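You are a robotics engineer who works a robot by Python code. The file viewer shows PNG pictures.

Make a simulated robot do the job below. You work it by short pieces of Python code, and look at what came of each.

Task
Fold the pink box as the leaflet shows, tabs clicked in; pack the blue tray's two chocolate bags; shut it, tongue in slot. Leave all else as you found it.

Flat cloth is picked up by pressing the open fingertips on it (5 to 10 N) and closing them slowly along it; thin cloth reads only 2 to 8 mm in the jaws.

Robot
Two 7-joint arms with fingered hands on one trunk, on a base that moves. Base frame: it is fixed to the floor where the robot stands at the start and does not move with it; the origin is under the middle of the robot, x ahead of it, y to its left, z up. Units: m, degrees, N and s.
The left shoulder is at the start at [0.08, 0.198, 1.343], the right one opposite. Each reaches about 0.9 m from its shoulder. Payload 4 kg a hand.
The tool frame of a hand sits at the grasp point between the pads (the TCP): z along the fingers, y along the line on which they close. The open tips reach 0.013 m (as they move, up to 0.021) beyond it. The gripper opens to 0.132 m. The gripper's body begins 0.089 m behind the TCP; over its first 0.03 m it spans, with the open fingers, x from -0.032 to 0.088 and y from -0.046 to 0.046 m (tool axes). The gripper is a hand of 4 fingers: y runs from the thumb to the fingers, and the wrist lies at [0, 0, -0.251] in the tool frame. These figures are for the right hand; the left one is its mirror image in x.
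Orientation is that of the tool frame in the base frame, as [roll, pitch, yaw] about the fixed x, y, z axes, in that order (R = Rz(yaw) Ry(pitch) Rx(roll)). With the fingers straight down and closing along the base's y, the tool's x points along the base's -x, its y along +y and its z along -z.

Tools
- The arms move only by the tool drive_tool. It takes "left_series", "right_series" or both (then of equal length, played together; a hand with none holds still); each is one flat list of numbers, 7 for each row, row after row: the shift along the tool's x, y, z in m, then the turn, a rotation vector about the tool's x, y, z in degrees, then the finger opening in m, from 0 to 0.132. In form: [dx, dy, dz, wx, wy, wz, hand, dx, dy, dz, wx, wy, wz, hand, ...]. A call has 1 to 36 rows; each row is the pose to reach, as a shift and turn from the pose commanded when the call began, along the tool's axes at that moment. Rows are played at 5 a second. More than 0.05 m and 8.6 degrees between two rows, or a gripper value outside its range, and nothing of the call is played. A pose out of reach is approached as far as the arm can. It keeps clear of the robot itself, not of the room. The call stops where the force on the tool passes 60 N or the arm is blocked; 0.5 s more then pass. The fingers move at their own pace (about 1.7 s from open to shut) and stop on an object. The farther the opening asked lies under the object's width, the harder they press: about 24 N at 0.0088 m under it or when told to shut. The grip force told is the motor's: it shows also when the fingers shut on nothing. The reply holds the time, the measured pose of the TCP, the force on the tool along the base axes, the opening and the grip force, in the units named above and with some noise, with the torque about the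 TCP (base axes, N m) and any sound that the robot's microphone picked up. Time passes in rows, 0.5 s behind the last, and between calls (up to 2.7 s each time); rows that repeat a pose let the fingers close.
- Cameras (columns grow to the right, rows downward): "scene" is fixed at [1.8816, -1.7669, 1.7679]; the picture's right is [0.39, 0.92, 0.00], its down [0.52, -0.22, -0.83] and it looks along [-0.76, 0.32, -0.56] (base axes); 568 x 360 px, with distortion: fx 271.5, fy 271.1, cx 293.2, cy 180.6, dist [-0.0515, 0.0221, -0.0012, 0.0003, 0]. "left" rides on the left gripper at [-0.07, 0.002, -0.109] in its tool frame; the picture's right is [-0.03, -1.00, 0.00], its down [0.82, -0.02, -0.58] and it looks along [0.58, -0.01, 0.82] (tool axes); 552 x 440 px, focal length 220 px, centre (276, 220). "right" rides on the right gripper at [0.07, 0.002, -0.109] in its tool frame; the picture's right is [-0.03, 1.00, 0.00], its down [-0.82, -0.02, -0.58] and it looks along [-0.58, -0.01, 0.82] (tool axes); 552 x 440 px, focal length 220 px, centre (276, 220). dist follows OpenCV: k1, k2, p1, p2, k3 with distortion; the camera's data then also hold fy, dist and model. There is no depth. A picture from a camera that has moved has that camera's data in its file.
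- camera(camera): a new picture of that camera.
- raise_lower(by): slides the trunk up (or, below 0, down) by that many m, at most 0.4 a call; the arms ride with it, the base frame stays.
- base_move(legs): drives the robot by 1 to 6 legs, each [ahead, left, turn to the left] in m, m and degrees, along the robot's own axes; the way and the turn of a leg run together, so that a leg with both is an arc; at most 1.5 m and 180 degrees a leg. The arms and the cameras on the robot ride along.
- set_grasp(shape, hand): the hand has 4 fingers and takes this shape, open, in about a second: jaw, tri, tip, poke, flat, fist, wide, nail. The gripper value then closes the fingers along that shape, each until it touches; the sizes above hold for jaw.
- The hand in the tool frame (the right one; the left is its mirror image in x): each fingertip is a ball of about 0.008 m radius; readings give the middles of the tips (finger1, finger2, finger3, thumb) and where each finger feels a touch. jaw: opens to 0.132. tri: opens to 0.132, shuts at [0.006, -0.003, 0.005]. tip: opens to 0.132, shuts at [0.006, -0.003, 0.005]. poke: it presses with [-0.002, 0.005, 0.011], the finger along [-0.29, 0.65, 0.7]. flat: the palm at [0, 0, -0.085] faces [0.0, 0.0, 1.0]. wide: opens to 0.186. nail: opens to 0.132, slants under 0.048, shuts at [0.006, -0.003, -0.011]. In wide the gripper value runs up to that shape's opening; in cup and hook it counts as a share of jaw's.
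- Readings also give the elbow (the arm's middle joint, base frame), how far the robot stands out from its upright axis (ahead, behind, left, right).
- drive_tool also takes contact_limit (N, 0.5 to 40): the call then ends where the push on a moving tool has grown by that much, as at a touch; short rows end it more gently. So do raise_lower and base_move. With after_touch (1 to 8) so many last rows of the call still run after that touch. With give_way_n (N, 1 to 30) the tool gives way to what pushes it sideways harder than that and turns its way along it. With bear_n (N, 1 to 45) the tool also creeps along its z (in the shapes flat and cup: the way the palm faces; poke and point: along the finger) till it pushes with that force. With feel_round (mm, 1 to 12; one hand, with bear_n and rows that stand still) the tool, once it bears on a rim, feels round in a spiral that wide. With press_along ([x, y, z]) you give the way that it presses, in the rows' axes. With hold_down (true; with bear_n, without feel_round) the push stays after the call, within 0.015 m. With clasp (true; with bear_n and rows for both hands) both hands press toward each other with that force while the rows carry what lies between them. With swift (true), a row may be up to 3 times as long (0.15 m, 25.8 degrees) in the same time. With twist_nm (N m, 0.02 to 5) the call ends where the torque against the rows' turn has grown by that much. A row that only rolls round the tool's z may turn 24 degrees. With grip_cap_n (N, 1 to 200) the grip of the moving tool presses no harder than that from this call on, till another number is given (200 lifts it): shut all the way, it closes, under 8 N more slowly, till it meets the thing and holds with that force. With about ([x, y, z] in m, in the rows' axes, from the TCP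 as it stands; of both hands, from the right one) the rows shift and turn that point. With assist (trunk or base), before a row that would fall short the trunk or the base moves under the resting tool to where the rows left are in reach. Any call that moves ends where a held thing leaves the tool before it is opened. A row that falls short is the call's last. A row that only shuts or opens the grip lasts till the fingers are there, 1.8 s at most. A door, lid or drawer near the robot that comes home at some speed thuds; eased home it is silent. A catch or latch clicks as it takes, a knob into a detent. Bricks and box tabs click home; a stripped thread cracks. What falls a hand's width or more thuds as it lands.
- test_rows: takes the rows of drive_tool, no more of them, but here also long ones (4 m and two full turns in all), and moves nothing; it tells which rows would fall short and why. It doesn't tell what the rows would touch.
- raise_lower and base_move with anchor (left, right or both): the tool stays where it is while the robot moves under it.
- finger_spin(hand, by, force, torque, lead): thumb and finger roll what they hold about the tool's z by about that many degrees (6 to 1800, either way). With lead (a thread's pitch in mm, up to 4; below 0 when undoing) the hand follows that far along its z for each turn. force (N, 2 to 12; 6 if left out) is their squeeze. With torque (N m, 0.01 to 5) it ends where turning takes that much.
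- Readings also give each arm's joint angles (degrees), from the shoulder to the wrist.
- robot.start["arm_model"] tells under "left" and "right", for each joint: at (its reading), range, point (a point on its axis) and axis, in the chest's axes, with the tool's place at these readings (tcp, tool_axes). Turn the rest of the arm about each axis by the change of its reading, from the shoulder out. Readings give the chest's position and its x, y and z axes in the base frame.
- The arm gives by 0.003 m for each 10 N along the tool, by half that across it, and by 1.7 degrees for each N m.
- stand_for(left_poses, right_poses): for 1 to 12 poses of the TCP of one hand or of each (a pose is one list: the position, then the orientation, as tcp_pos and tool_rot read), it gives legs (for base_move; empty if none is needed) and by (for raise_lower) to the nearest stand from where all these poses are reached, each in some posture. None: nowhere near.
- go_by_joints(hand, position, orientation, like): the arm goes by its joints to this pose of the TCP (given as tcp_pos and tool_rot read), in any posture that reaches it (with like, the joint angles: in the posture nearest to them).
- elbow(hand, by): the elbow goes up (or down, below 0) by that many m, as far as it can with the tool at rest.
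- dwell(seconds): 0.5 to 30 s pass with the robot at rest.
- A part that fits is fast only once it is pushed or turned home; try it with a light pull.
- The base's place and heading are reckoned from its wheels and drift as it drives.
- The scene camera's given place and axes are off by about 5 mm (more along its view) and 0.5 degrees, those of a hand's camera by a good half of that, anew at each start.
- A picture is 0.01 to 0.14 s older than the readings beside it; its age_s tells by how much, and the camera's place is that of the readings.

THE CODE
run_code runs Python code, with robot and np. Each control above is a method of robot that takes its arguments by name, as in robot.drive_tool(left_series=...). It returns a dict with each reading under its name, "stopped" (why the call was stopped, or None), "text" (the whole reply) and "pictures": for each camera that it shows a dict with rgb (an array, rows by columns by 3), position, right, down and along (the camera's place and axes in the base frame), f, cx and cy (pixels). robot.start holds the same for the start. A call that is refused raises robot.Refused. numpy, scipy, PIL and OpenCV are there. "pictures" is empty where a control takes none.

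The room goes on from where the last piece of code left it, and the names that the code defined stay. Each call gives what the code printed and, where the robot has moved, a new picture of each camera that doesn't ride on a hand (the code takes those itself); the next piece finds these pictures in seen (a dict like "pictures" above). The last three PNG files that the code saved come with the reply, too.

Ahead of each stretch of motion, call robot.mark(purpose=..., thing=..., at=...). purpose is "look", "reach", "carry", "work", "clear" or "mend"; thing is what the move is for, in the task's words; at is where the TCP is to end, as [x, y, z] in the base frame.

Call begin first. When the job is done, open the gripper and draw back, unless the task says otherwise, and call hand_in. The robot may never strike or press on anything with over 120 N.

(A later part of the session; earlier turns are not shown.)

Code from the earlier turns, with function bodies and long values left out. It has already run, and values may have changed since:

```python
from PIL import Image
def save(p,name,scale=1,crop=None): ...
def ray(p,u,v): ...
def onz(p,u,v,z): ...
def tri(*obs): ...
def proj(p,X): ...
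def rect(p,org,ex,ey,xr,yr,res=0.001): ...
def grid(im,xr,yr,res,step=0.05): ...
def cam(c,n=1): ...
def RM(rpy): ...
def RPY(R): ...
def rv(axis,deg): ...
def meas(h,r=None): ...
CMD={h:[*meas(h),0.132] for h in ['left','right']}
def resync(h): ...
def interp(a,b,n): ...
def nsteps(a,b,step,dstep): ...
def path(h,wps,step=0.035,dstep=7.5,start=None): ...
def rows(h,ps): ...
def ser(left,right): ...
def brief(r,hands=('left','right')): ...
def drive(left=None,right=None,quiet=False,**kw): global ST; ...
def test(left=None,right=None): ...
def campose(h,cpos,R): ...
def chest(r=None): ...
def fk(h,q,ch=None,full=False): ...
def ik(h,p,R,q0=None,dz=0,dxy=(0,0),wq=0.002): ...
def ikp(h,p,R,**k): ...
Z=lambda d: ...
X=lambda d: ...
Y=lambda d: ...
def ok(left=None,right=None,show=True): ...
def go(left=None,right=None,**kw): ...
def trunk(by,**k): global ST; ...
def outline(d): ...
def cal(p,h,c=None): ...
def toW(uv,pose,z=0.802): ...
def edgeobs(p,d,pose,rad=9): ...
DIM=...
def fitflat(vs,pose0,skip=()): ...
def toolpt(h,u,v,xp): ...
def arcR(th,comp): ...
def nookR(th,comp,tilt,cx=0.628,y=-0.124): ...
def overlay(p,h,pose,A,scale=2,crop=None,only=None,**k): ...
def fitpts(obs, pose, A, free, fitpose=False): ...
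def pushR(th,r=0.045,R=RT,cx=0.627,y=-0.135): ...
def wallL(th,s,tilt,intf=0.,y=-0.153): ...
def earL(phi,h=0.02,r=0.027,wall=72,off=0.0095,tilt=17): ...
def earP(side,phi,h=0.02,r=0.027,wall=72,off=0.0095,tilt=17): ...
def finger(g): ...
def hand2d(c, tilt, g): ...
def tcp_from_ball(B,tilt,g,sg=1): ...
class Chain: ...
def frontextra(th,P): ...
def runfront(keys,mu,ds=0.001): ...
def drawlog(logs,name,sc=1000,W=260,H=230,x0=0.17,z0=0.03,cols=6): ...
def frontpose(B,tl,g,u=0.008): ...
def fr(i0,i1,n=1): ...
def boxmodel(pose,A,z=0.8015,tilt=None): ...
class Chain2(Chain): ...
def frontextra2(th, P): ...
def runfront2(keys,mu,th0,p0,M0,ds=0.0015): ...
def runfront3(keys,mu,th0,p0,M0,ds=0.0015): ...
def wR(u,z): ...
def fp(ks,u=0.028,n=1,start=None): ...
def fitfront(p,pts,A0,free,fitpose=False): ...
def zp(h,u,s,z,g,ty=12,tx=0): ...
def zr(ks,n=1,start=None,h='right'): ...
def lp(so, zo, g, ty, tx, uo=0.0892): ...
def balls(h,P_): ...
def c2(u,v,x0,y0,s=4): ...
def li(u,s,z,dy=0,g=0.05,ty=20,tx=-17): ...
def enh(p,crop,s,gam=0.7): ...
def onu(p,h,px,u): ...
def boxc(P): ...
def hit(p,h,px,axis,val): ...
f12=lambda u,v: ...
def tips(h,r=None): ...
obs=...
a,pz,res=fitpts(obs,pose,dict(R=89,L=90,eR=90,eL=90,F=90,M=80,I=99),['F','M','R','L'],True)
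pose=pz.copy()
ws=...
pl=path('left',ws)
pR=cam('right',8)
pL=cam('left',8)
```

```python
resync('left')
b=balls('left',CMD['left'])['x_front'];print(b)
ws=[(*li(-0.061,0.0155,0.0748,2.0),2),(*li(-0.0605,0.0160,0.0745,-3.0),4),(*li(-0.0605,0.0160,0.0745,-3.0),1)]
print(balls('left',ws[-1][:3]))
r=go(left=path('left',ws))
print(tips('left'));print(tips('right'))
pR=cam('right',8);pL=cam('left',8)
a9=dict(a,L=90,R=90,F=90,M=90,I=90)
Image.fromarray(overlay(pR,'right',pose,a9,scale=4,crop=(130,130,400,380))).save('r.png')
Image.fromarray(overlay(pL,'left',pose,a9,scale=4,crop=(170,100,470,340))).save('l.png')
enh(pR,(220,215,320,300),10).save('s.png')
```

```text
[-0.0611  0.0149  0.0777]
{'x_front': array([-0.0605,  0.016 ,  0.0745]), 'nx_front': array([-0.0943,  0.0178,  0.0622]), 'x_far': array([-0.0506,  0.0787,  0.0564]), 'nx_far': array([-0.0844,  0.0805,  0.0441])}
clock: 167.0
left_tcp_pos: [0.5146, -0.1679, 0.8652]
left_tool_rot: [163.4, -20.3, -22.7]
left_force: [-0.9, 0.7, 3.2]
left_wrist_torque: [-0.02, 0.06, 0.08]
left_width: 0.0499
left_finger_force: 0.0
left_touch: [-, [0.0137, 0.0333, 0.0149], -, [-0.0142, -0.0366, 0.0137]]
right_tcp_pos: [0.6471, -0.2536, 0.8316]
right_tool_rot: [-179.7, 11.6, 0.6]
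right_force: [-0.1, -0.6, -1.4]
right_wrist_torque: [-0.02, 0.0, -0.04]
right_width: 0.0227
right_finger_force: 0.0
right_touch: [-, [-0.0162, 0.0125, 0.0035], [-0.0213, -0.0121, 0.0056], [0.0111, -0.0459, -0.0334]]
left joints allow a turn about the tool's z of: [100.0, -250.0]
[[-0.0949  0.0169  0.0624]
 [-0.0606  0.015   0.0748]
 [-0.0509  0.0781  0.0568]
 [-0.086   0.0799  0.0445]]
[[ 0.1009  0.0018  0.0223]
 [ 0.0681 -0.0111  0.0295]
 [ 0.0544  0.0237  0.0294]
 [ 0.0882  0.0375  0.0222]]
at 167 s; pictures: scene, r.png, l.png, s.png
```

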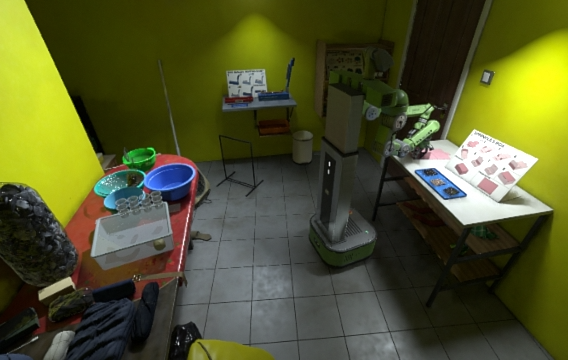

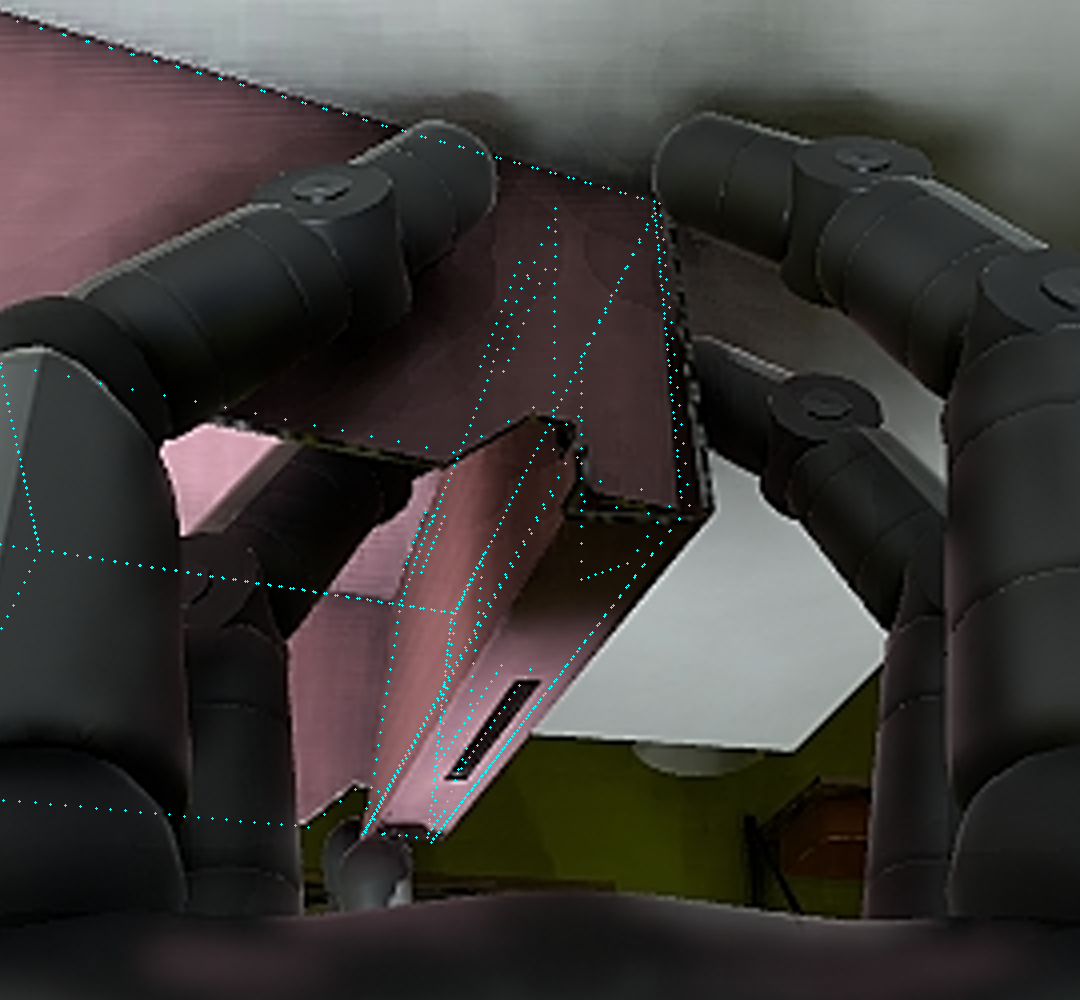

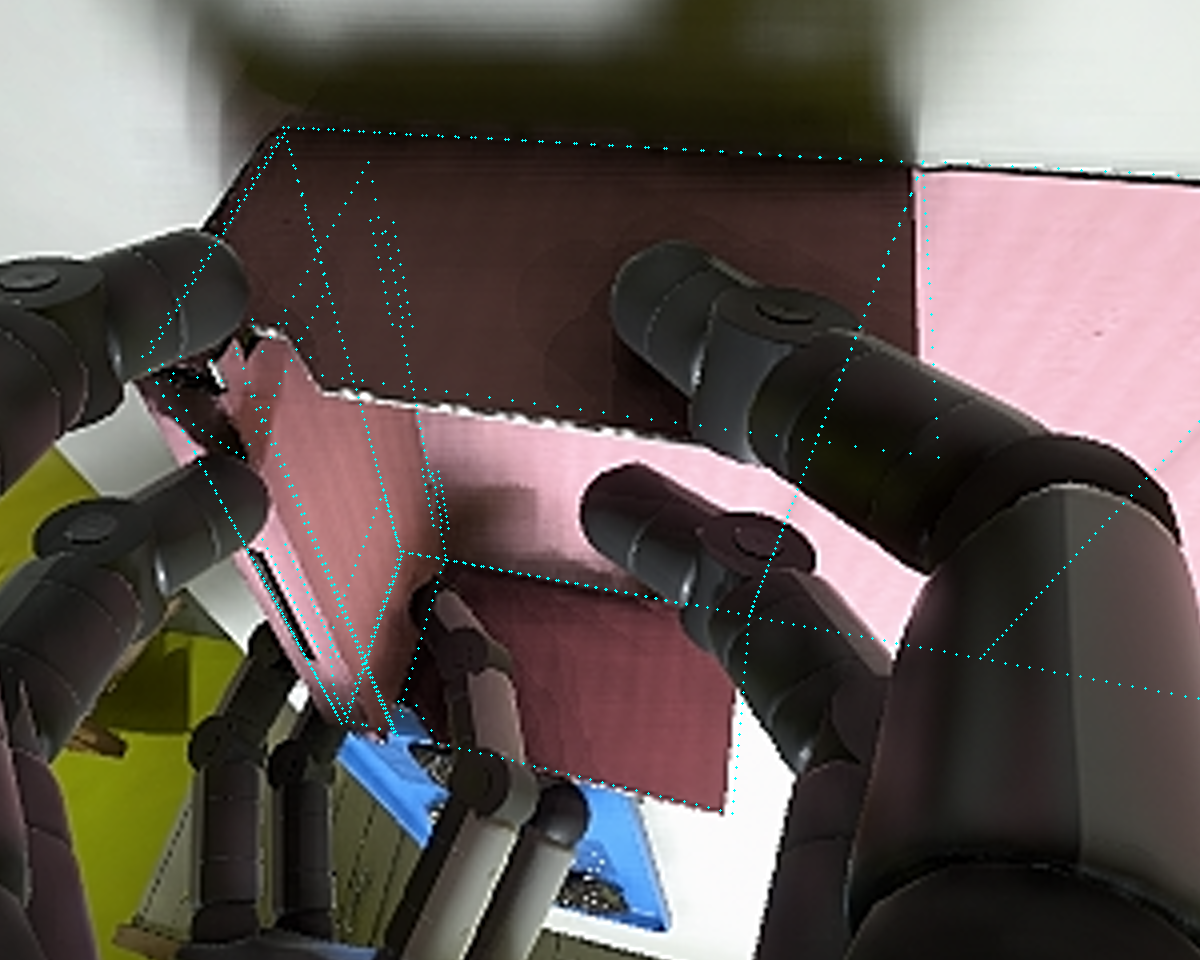

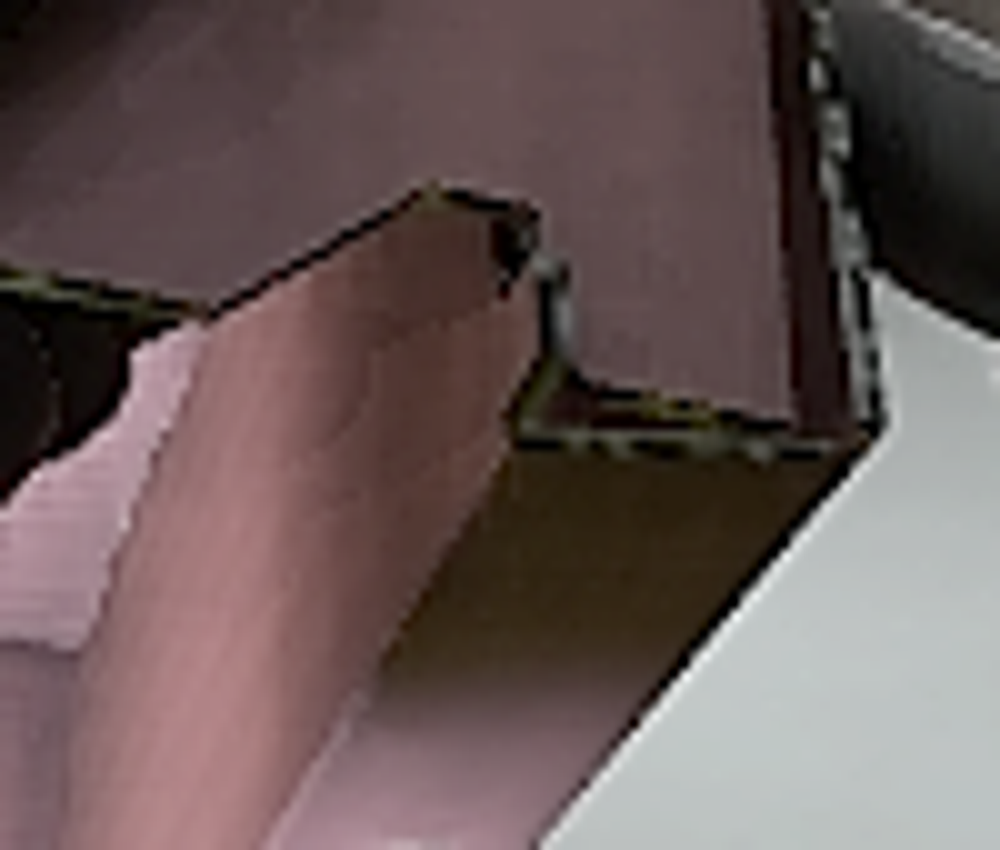

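```python
p0,R0=meas('left');resync('left')
t=(p0,R0,0.05);pa=(R0.T@np.array([0,0,-1.])).tolist()
r=drive(left=[t]*6,bear_n=11,press_along=pa,hold_down=True)
print(tips('left'));print(tips('right'))
pR=cam('right',8);pL=cam('left',8)
enh(pR,(220,215,320,300),10).save('s.png');enh(pL,(200,165,305,260),10).save('l.png')
```

```text
resync left
clock: 168.4
left_tcp_pos: [0.514, -0.1679, 0.8628]
left_tool_rot: [163.1, -20.3, -22.6]
left_force: [-1.5, 1.6, 11.0]
left_mean force: [-1.22, 1.28, 8.08]
left_still pressing with: 11
left_wrist_torque: [-0.36, 0.06, 0.06]
left_width: 0.0507
left_finger_force: 0.1
left_touch: [-, [0.0135, 0.0338, 0.0135], -, [-0.0142, -0.0356, 0.013]]
right_tcp_pos: [0.6478, -0.2527, 0.832]
right_tool_rot: [-179.7, 11.6, 0.6]
right_force: [0.3, -1.6, -0.8]
right_mean force: [0.21, -0.58, -0.09]
right_wrist_torque: [0.01, 0.04, -0.04]
right_width: 0.0221
right_finger_force: 0.1
right_touch: [-, [-0.015, 0.0116, 0.0053], [-0.021, -0.0126, 0.0065], [0.0113, -0.0458, -0.0326]]
left joints allow a turn about the tool's z of: [100.0, -250.0]
[[-0.0955  0.0166  0.0601]
 [-0.0616  0.0138  0.0727]
 [-0.0515  0.0778  0.0543]
 [-0.0866  0.0796  0.042 ]]
[[ 0.1012  0.0028  0.0227]
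 [ 0.0685 -0.01    0.0299]
 [ 0.0559  0.0246  0.0302]
 [ 0.0886  0.0386  0.0226]]
at 168 s; pictures: scene, s.png, l.png
```

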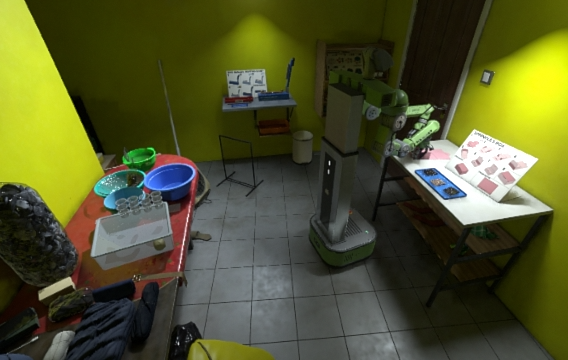

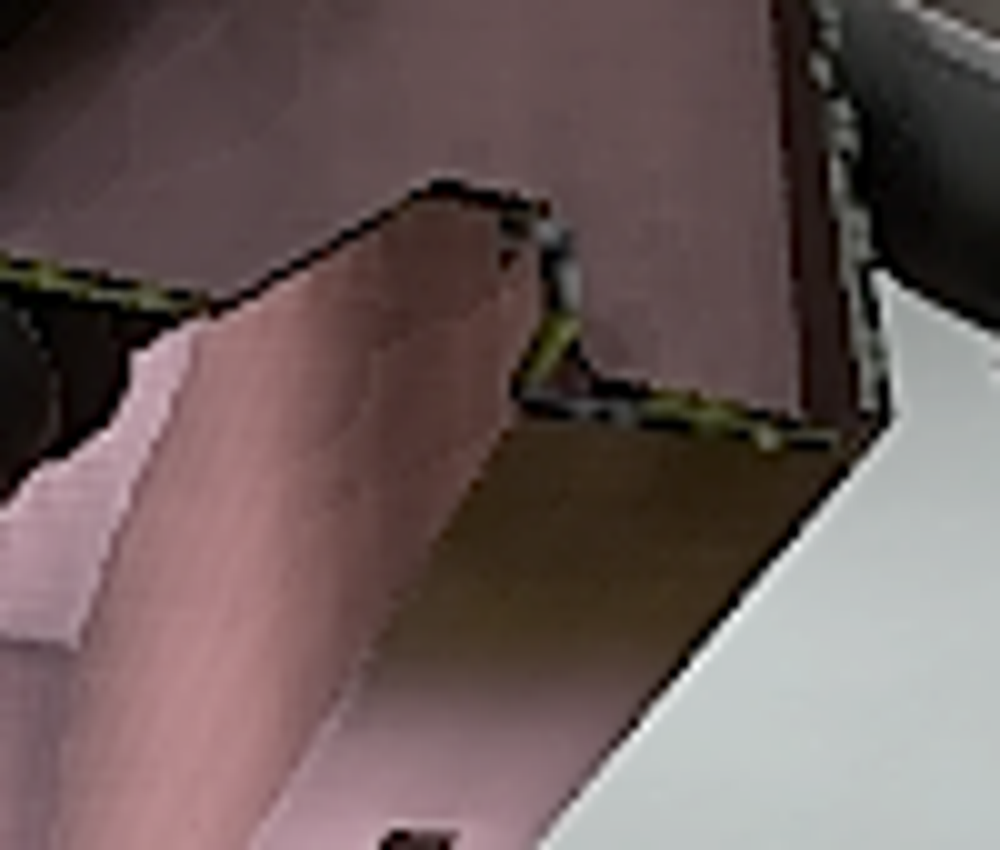

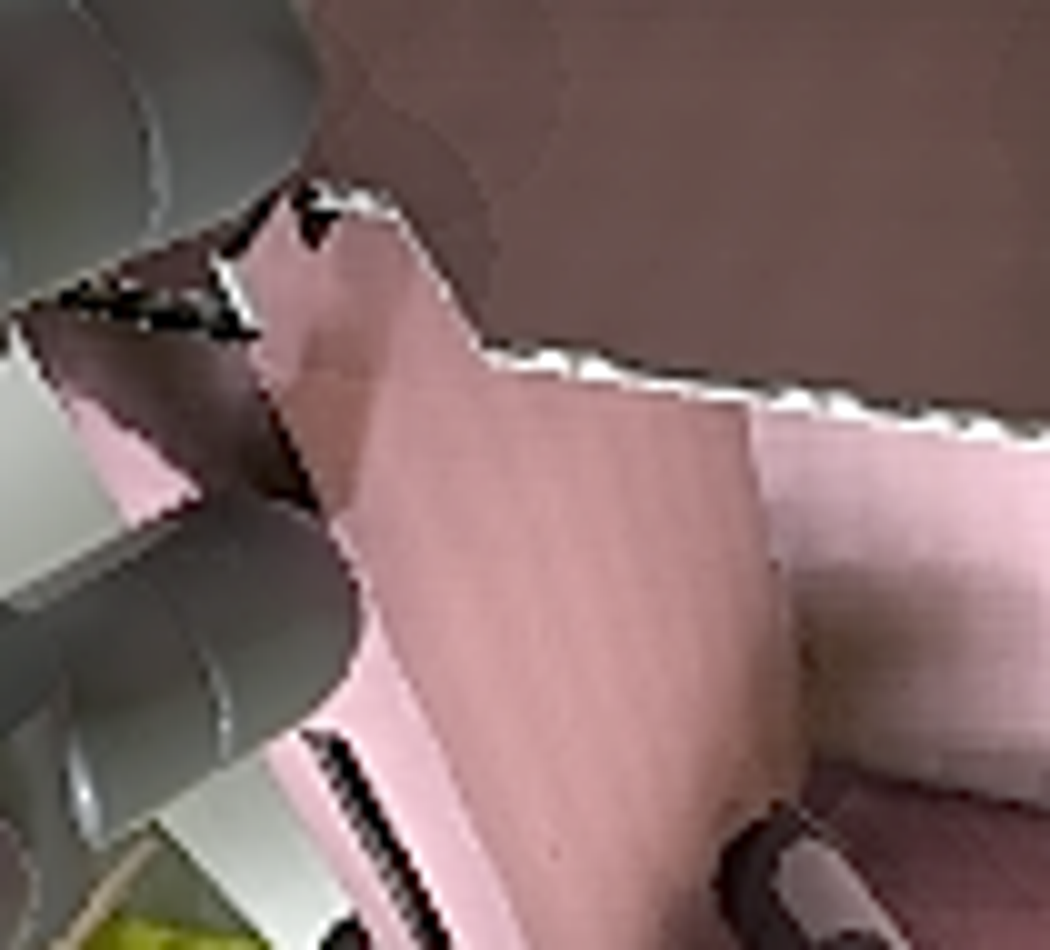

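```python
p,R,g=CMD['right']
pr=path('right',[(p+[0.0005,-0.0003,0],R,0.018,2)])
robot.mark(purpose='work',thing='tabs of the pink box',at=pr[-1][0].tolist())
r=go(right=pr+[pr[-1]]*3,quiet=True)
print(r['text'])
print(tips('left'));print(tips('right'))
pR=cam('right',8);pL=cam('left',8)
enh(pR,(220,215,320,300),10).save('s.png');enh(pL,(200,165,305,260),10).save('l.png')
```

```text
resync right
clock: 169.6
left_tcp_pos: [0.5145, -0.1681, 0.8633]
left_tool_rot: [162.9, -20.4, -22.4]
left_force: [-1.5, 2.1, 10.5]
left_still pressing with: 11
left_wrist_torque: [-0.44, 0.06, 0.13]
left_width: 0.0494
left_finger_force: 0.2
left_shape: jaw
left_fingertips: [[-0.0182, 0.0332, 0.0049], [0.018, 0.0331, 0.0057], [0.0181, -0.0331, 0.0053], [-0.0178, -0.0336, 0.0058]]
left_touch: [-, [0.014, 0.0343, 0.015], -, [-0.0146, -0.0372, 0.0141]]
left_joint angles: [-9.1, 54.4, 23.9, 13.0, 136.3, 147.4, -72.9]
left_elbow: [0.4198, -0.3711, 1.1195]
right_tcp_pos: [0.6477, -0.2527, 0.8324]
right_tool_rot: [-179.7, 11.8, 0.5]
right_force: [-0.7, -0.6, 1.2]
right_wrist_torque: [0.03, -0.01, -0.03]
right_width: 0.0177
right_finger_force: 0.1
right_shape: jaw
right_fingertips: [[0.0178, 0.0166, 0.0049], [-0.0184, 0.0182, 0.006], [-0.0181, -0.0182, 0.0059], [0.0188, -0.0171, 0.0053]]
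right_touch: [-, [-0.0166, 0.014, 0.0052], [-0.022, -0.0105, 0.0076], [0.0112, -0.0442, -0.0329]]
right_joint angles: [-8.9, -11.4, 69.9, 54.2, 136.5, 142.6, -42.9]
right_elbow: [0.7469, -0.5489, 0.9926]
right joints allow a turn about the tool's z of: [230.0, -140.0]
trunk travel left (down, up): [-0.626, 0.214]
robot x, y, heading: [0.5697, -0.7571, 90.2]
stands out: [0.752, 0.275, 0.275, 0.275]
chest position: [0.5685, -0.7541, 1.2171]
chest axes: [[-0.004, 1.0, -0.002], [-1.0, -0.004, 0.0], [0.0, 0.002, 1.0]]
stopped in row 3 (right hand): the held thing left the tool; the commanded pose is now the measured one
[[-0.0949  0.0166  0.0607]
 [-0.0607  0.0148  0.0726]
 [-0.051   0.0778  0.0547]
 [-0.0843  0.0797  0.0416]]
[[ 0.1005  0.0041  0.0229]
 [ 0.0676 -0.0097  0.0292]
 [ 0.0554  0.0246  0.0294]
 [ 0.0898  0.0361  0.0225]]
at 170 s; pictures: scene, s.png, l.png
```

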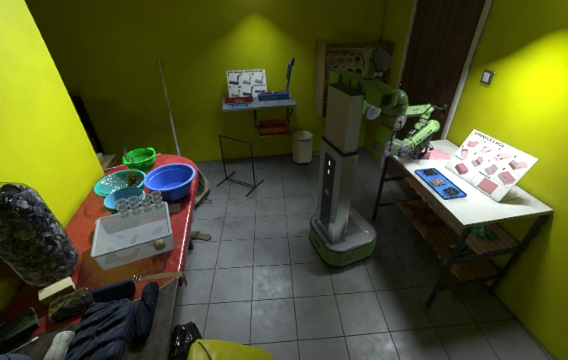

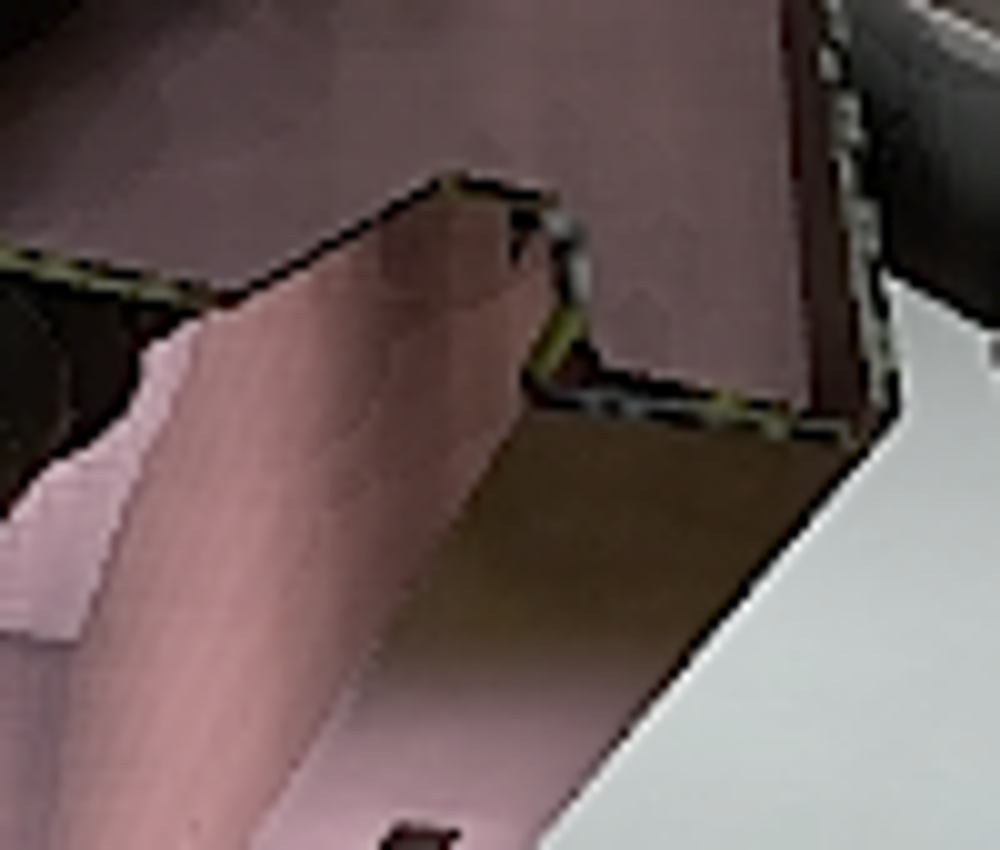

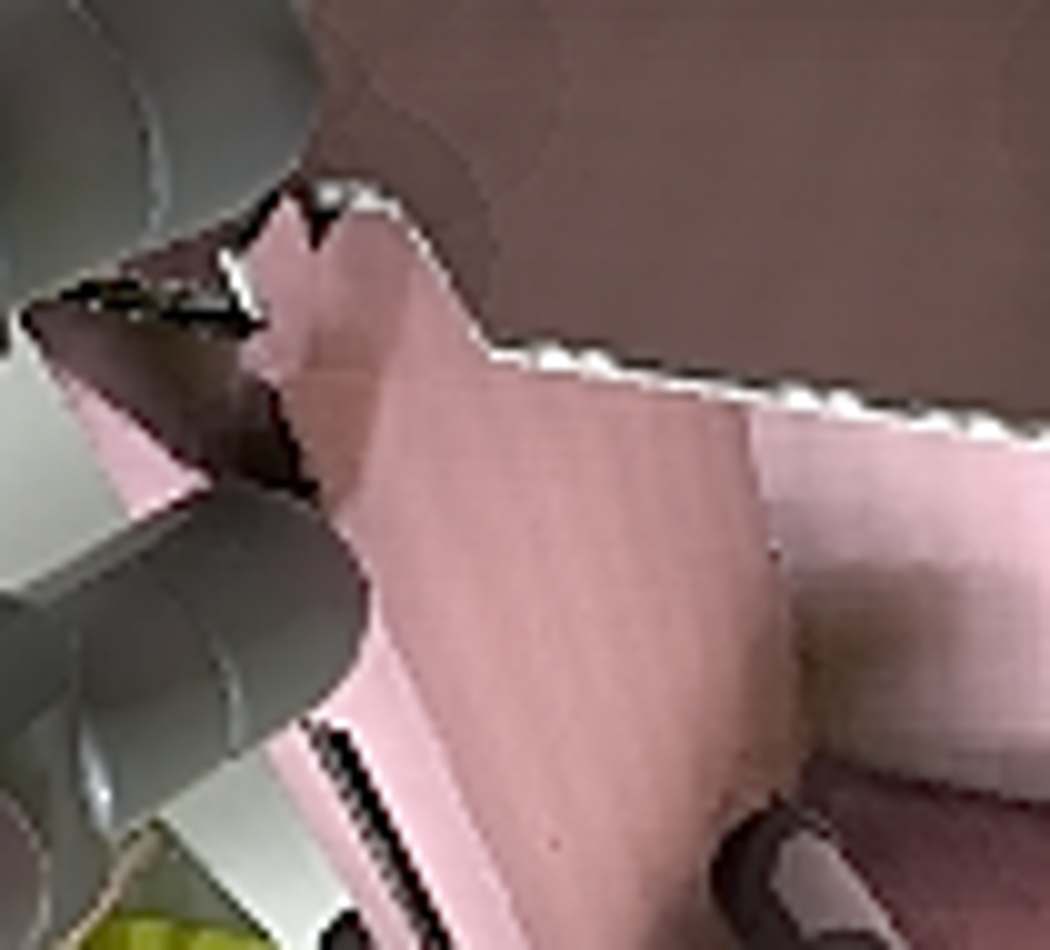

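```python
p,R,g=CMD['right']
pr=[(p,R,0.0145)]*5
r=go(right=pr,quiet=True,grip_cap_n=7)
print(r['text'])
print(tips('left'));print(tips('right'))
pR=cam('right',8);pL=cam('left',8)
enh(pR,(220,215,320,300),10).save('s.png');enh(pL,(200,165,305,260),10).save('l.png')
```

```text
resync right
clock: 170.7
left_tcp_pos: [0.5147, -0.1683, 0.8629]
left_tool_rot: [162.9, -20.4, -22.4]
left_force: [-1.9, 1.4, 10.2]
left_mean force: [-1.9, 2.24, 11.05]
left_still pressing with: 11
left_wrist_torque: [-0.39, 0.09, 0.16]
left_width: 0.0516
left_finger_force: 0.1
left_shape: jaw
left_fingertips: [[-0.0182, 0.0332, 0.0049], [0.0182, 0.0327, 0.0046], [0.0181, -0.0331, 0.0053], [-0.0184, -0.0326, 0.0048]]
left_touch: [-, [0.0143, 0.0346, 0.0134], -, [-0.0129, -0.0367, 0.013]]
left_joint angles: [-9.1, 54.2, 24.1, 13.0, 136.4, 147.4, -72.9]
left_elbow: [0.4187, -0.3729, 1.1178]
right_tcp_pos: [0.6487, -0.2528, 0.8337]
right_tool_rot: [-179.7, 11.8, 0.5]
right_force: [0.3, -1.4, 2.2]
right_mean force: [-0.24, -1.0, 0.38]
right_wrist_torque: [-0.03, 0.03, 0.0]
right_width: 0.0142
right_finger_force: 0.1
right_shape: jaw
right_fingertips: [[0.0177, 0.0151, 0.0054], [-0.0184, 0.0182, 0.006], [-0.0181, -0.0172, 0.0053], [0.0197, -0.0149, 0.0061]]
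right_touch: [-, [-0.0156, 0.0128, 0.0064], [-0.0204, -0.0104, 0.0067], -]
right_joint angles: [-8.9, -11.4, 70.0, 54.2, 136.4, 142.6, -42.9]
right_elbow: [0.7469, -0.5489, 0.9926]
right joints allow a turn about the tool's z of: [230.0, -140.0]
trunk travel left (down, up): [-0.626, 0.214]
robot x, y, heading: [0.5697, -0.7571, 90.2]
stands out: [0.752, 0.275, 0.275, 0.275]
chest position: [0.5685, -0.7542, 1.2171]
chest axes: [[-0.0039, 1.0, -0.0019], [-1.0, -0.0039, 0.0], [0.0, 0.0019, 1.0]]
stopped in row 2 (right hand): the held thing left the tool; the commanded pose is now the measured one
[[-0.0946  0.0165  0.0603]
 [-0.0606  0.0154  0.0731]
 [-0.0507  0.0777  0.0543]
 [-0.0851  0.079   0.0422]]
[[ 0.1008  0.0057  0.0237]
 [ 0.0686 -0.0094  0.0305]
 [ 0.0568  0.024   0.0313]
 [ 0.0922  0.0345  0.0228]]
at 171 s; pictures: scene, s.png, l.png
```

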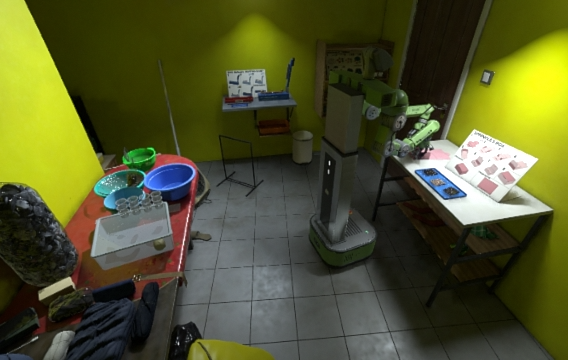

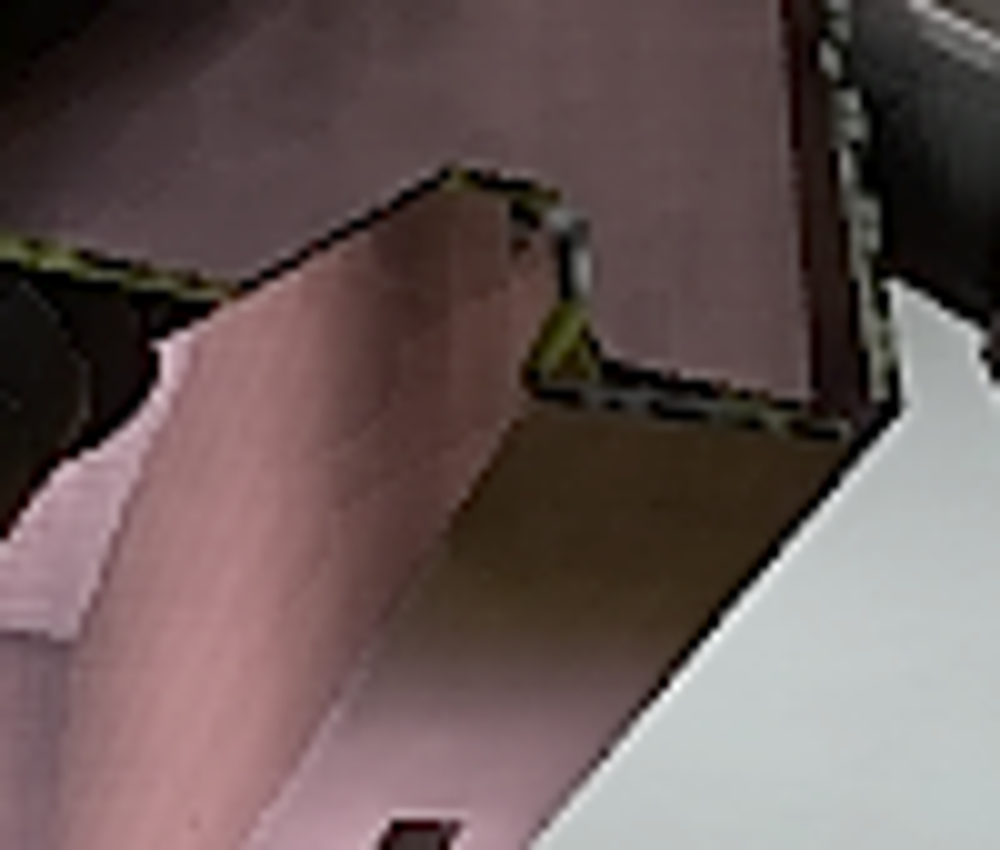

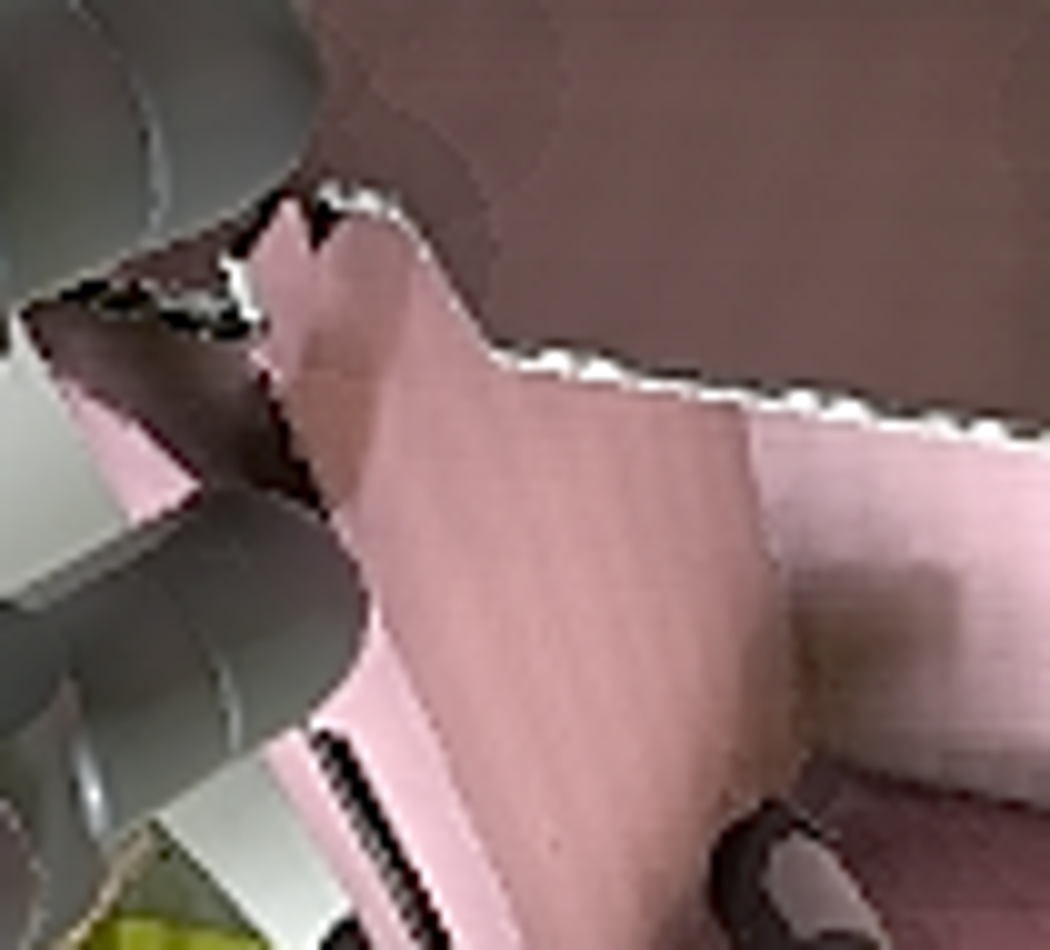

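```python
resync('right')
print(balls('right',(*meas('right'),0.0195)))
t=zp('right',0.0545,0.0325,0.028,0.030,12,0)
print(balls('right',t))
p,R,g=CMD['right']
pr=path('right',[(p+[0.001,0,0],R,0.027,1),(*t,4)])
r=go(right=pr+[pr[-1]],quiet=True)
print(r['stopped']);brief(r)
print(tips('left'));print(tips('right'))
pR=cam('right',8);pL=cam('left',8)
enh(pR,(220,215,320,300),10).save('s.png');enh(pL,(200,165,305,260),10).save('l.png');save(pR,'r.png',4,(130,130,400,380))
```

```text
{'x_front': array([0.1021, 0.0034, 0.024 ]), 'nx_front': array([ 0.069 , -0.0088,  0.0314]), 'x_far': array([0.0899, 0.0367, 0.0242]), 'nx_far': array([0.0568, 0.0245, 0.0316])}
{'x_front': array([ 0.0897, -0.0135,  0.0205]), 'nx_front': array([ 0.0545, -0.0135,  0.028 ]), 'x_far': array([0.0897, 0.0325, 0.0205]), 'nx_far': array([0.0545, 0.0325, 0.028 ])}
None
clock: 172.2
left_tcp_pos: [0.5156, -0.1683, 0.8637]
left_tool_rot: [162.9, -20.6, -22.6]
left_force: [-1.0, 0.1, 11.1]
left_still pressing with: 11
left_wrist_torque: [-0.39, 0.03, 0.0]
left_width: 0.0513
left_finger_force: 0.1
left_touch: [-, [0.0144, 0.0347, 0.014], -, -]
right_tcp_pos: [0.6387, -0.2552, 0.8286]
right_tool_rot: [179.9, 11.8, -19.6]
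right_force: [0.4, 0.0, -1.1]
right_wrist_torque: [-0.02, 0.01, -0.05]
right_width: 0.0295
right_finger_force: 0.0
right_touch: [-, -, -, [0.0113, -0.0235, 0.007]]
right joints allow a turn about the tool's z of: [210.0, -160.0]
[[-0.0939  0.0168  0.0611]
 [-0.0599  0.0157  0.074 ]
 [-0.0497  0.0779  0.0552]
 [-0.0841  0.0793  0.043 ]]
[[ 0.0882 -0.0139  0.0197]
 [ 0.0524 -0.0146  0.0263]
 [ 0.0535  0.0318  0.0252]
 [ 0.0896  0.0323  0.0183]]
at 172 s; pictures: scene, s.png, l.png, r.png
```

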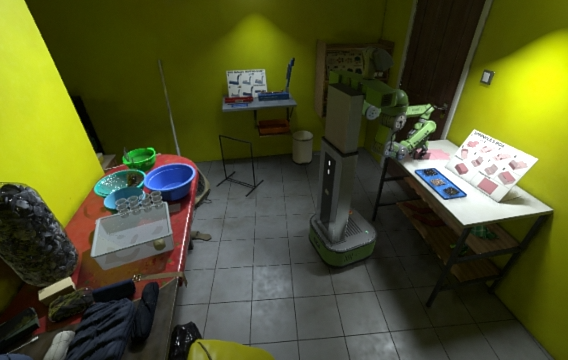

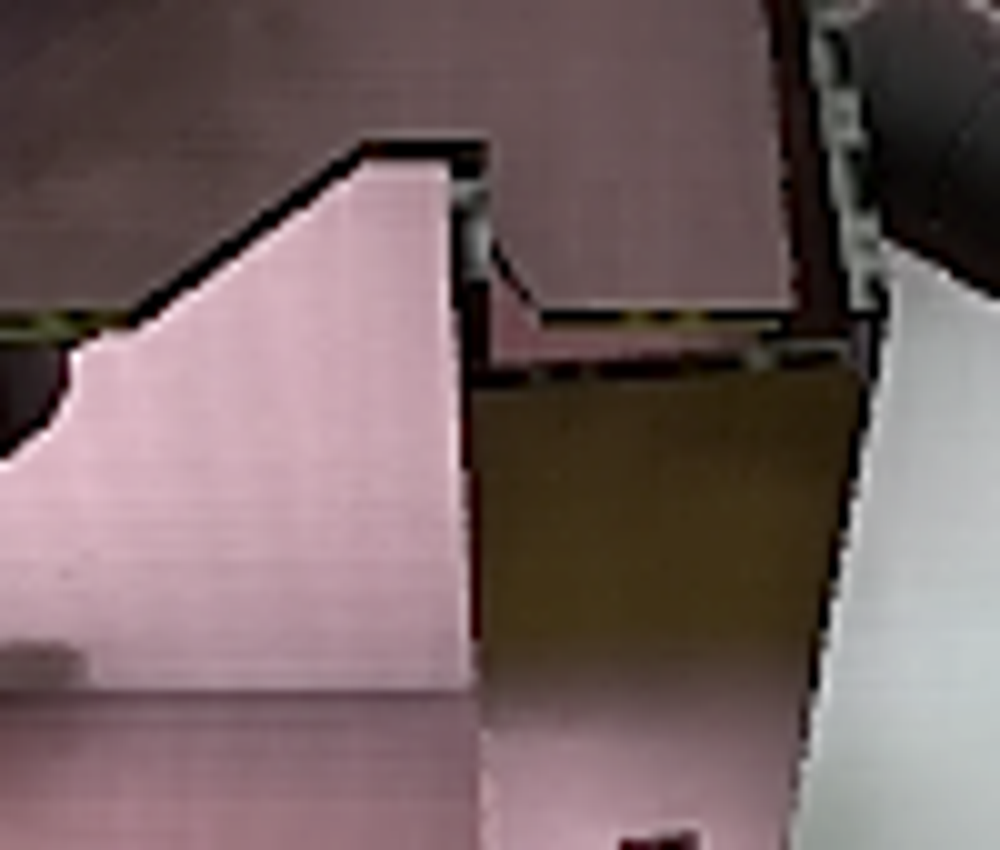

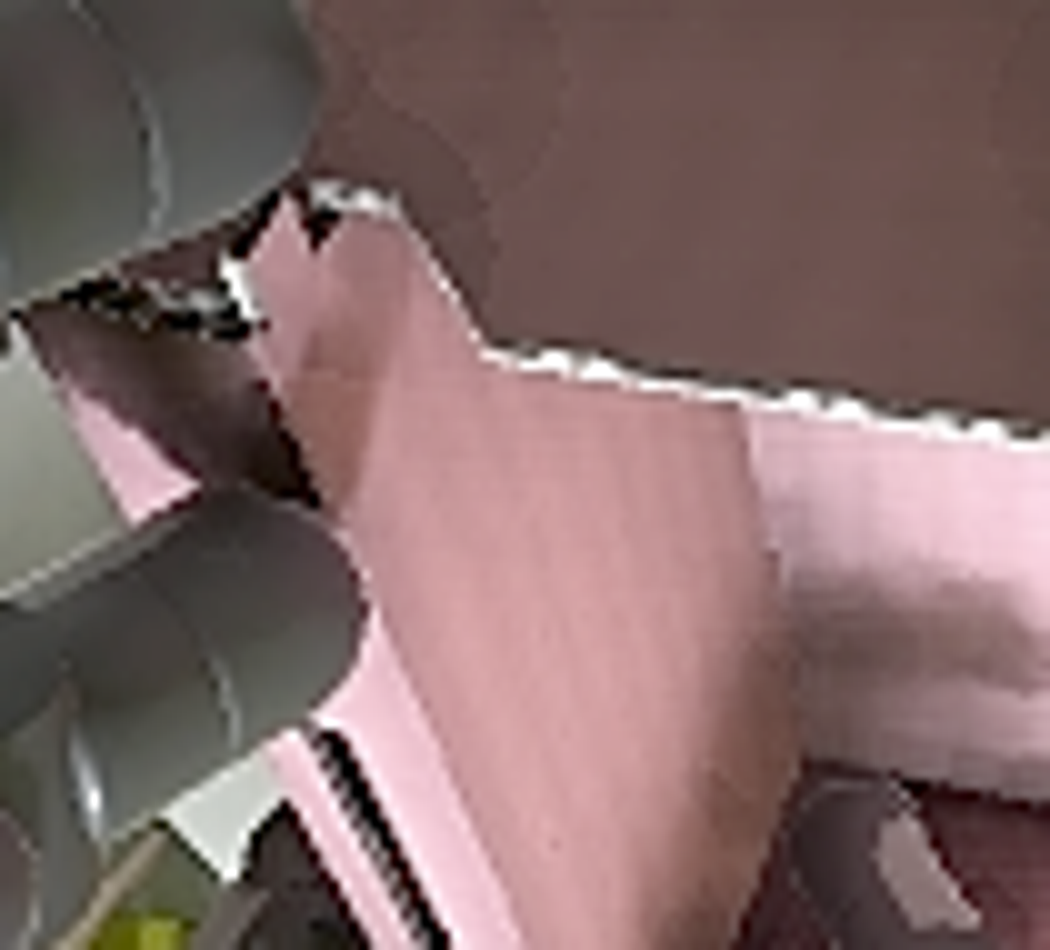

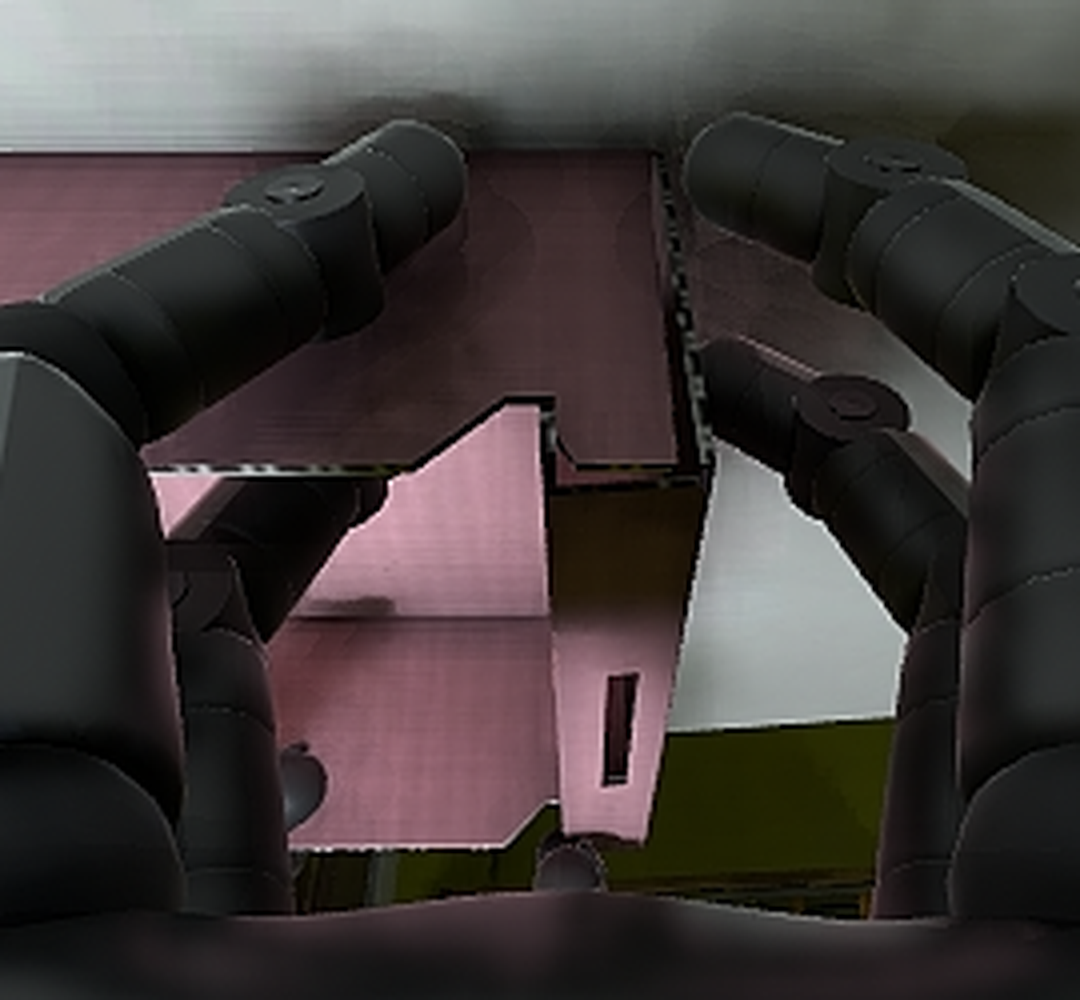

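```python
f4=lambda u,v,x0,y0:(x0+u/4-0.5,y0+v/4-0.5)
print('cam',boxc(cal(pR,'right')['position']))
print('floor FR',hit(pR,'right',f4(655,152,130,130),2,0.0))
print('floor edge',hit(pR,'right',f4(0,152,130,130),2,0.0))
print('I bottom',hit(pR,'right',f4(548,613,130,130),2,0.001),hit(pR,'right',f4(541,420,130,130),2,0.001))
f10=lambda u,v:(220+u/10-0.5,215+v/10-0.5)
for n,px,u in [('rim front',(850,350),0.0765),('rim inner',(470,380),0.0765),('F top',(870,315),0.08),('wall front top',(795,312),0.078),('chamfer',(540,315),0.078),('notch bottom',(485,148),0.078),('nub bottom',(465,190),0.082),('nub top',(475,275),0.082)]:
    print(n,np.round(hit(pR,'right',f10(*px),0,u),4))
g10=lambda u,v:(200+u/10-0.5,165+v/10-0.5)
print('camL',boxc(cal(pL,'left')['position']))
for px in [(745,410),(775,545),(803,755)]: print(np.round(hit(pL,'left',g10(*px),2,0.001),4))
enh(pL,(265,200,295,250),20).save('l.png')
```

```text
cam [0.1616 0.0074 0.1195]
floor FR [ 0.0814 -0.0035  0.    ]
floor edge [0.0841 0.1    0.    ]
I bottom [-0.0721  0.0213  0.001 ] [0.0156 0.0184 0.001 ]
rim front [ 0.0765 -0.0051  0.0599]
rim inner [0.0765 0.0127 0.0612]
F top [ 0.08   -0.0057  0.0604]
wall front top [ 0.078  -0.0025  0.0587]
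chamfer [0.078  0.0094 0.0586]
notch bottom [0.078  0.0121 0.0483]
nub bottom [0.082  0.0128 0.0543]
nub top [0.082  0.0122 0.0592]
camL [-0.172   0.0821  0.1369]
[0.0066 0.0171 0.001 ]
[0.0311 0.0173 0.001 ]
[0.0797 0.0151 0.001 ]
at 172 s; pictures: l.png
```

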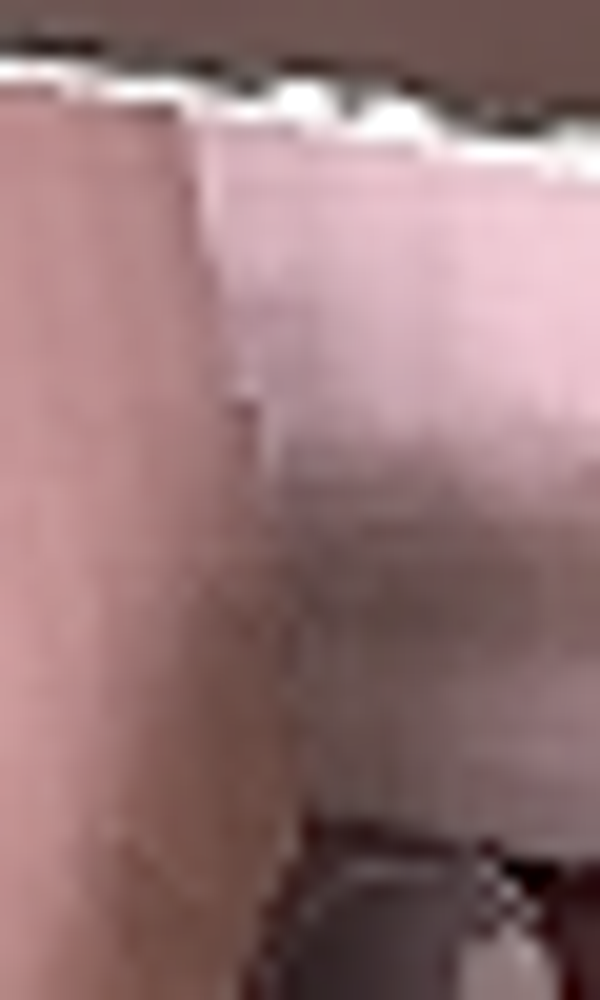

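```python
obs=[(pR,'right',n,i,*c2(u,v,130,130)) for n,i,u,v in [('floor',1,657,153),('R',7,677,464),('R',2,412,468),('R',3,505,400),('R',4,554,400),('M',2,550,489),('M',1,700,480),('M',3,564,838)]]
obs+=[(pL,'left','L',2,*c2(485,352,200,165,10))]
a,pz,res=fitpts(obs,pose,dict(R=92,L=91,eR=90,eL=90,F=89,M=86,I=92),['M'],True);print(a,pz,res.reshape(-1,2))
pose=pz.copy();print(tips('right'))
resync('right')
t=zp('right',0.0545,0.0088+0.023,0.027,0.030,12,0)
print(t[0]-CMD['right'][0])
pr=path('right',[(t[0],t[1],0.030,1)])+[(t[0],t[1],0.011)]*7
robot.mark(purpose='work',thing='tabs of the pink box',at=t[0].tolist())
r=go(right=pr,quiet=True,grip_cap_n=7.9)
print(r['text'])
print(tips('left'));print(tips('right'))
pR=cam('right',8);pL=cam('left',8)
enh(pR,(220,215,320,300),10).save('s.png');enh(pL,(200,165,305,260),10).save('l.png')
```

```text
{'R': 92, 'L': 91, 'eR': 90, 'eL': 90, 'F': 89, 'M': np.float64(91.5), 'I': 92} [ 0.591  -0.1888 -0.3642] [[-0.8 -2.2]
 [ 0.3  1. ]
 [ 1.3  0.5]
 [ 0.3  0.6]
 [ 0.7  0.6]
 [-1.1 -1.9]
 [-0.8  0.3]
 [ 0.3  3. ]
 [ 0.3 -0.1]]
[[ 0.0851 -0.0105  0.0197]
 [ 0.0494 -0.0119  0.0263]
 [ 0.0495  0.0345  0.0252]
 [ 0.0856  0.0357  0.0183]]
[ 0.0035 -0.0045  0.0005]
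clock: 178.6
left_tcp_pos: [0.5154, -0.1685, 0.864]
left_tool_rot: [162.9, -20.4, -22.5]
left_force: [0.0, 0.0, 11.5]
left_mean force: [-0.29, -0.22, 10.7]
left_still pressing with: 11
left_wrist_torque: [-0.41, -0.01, 0.0]
left_width: 0.0515
left_finger_force: 0.1
left_shape: jaw
left_fingertips: [[-0.0182, 0.0332, 0.0049], [0.0182, 0.0327, 0.0046], [0.0181, -0.0331, 0.0053], [-0.0184, -0.0326, 0.0048]]
left_touch: [-, [0.0138, 0.0331, 0.0137], -, -]
left_joint angles: [-9.1, 54.0, 24.4, 12.9, 136.2, 147.5, -73.1]
left_elbow: [0.4195, -0.3743, 1.1185]
right_tcp_pos: [0.6423, -0.2587, 0.8291]
right_tool_rot: [-179.7, 12.2, -20.8]
right_force: [-1.1, 0.5, -1.5]
right_mean force: [-0.5, 0.14, -1.51]
right_wrist_torque: [0.02, 0.0, 0.02]
right_width: 0.0158
right_finger_force: 7.9
right_shape: jaw
right_fingertips: [[0.0186, 0.0047, 0.0013], [-0.0178, 0.0168, 0.0053], [-0.0183, -0.0152, 0.006], [0.0189, -0.0087, 0.0016]]
right_touch: [-, [-0.0177, 0.0111, 0.0045], [-0.018, -0.0096, 0.0046], -]
right_joint angles: [-10.4, -14.5, 64.8, 65.6, 137.0, 139.8, -18.2]
right_elbow: [0.7443, -0.5662, 0.9723]
right joints allow a turn about the tool's z of: [200.0, -160.0]
trunk travel left (down, up): [-0.626, 0.214]
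robot x, y, heading: [0.5697, -0.7571, 90.2]
stands out: [0.752, 0.275, 0.275, 0.277]
chest position: [0.5687, -0.7542, 1.2171]
chest axes: [[-0.004, 1.0, -0.0019], [-1.0, -0.004, 0.0002], [0.0002, 0.0019, 1.0]]
[[-0.0976  0.0162  0.0614]
 [-0.0635  0.0158  0.0742]
 [-0.0549  0.0783  0.0554]
 [-0.0893  0.0789  0.0433]]
[[ 0.0908  0.0051  0.0229]
 [ 0.0544 -0.0071  0.0266]
 [ 0.0537  0.0249  0.0262]
 [ 0.091   0.0185  0.0226]]
at 179 s; pictures: scene, s.png, l.png
```

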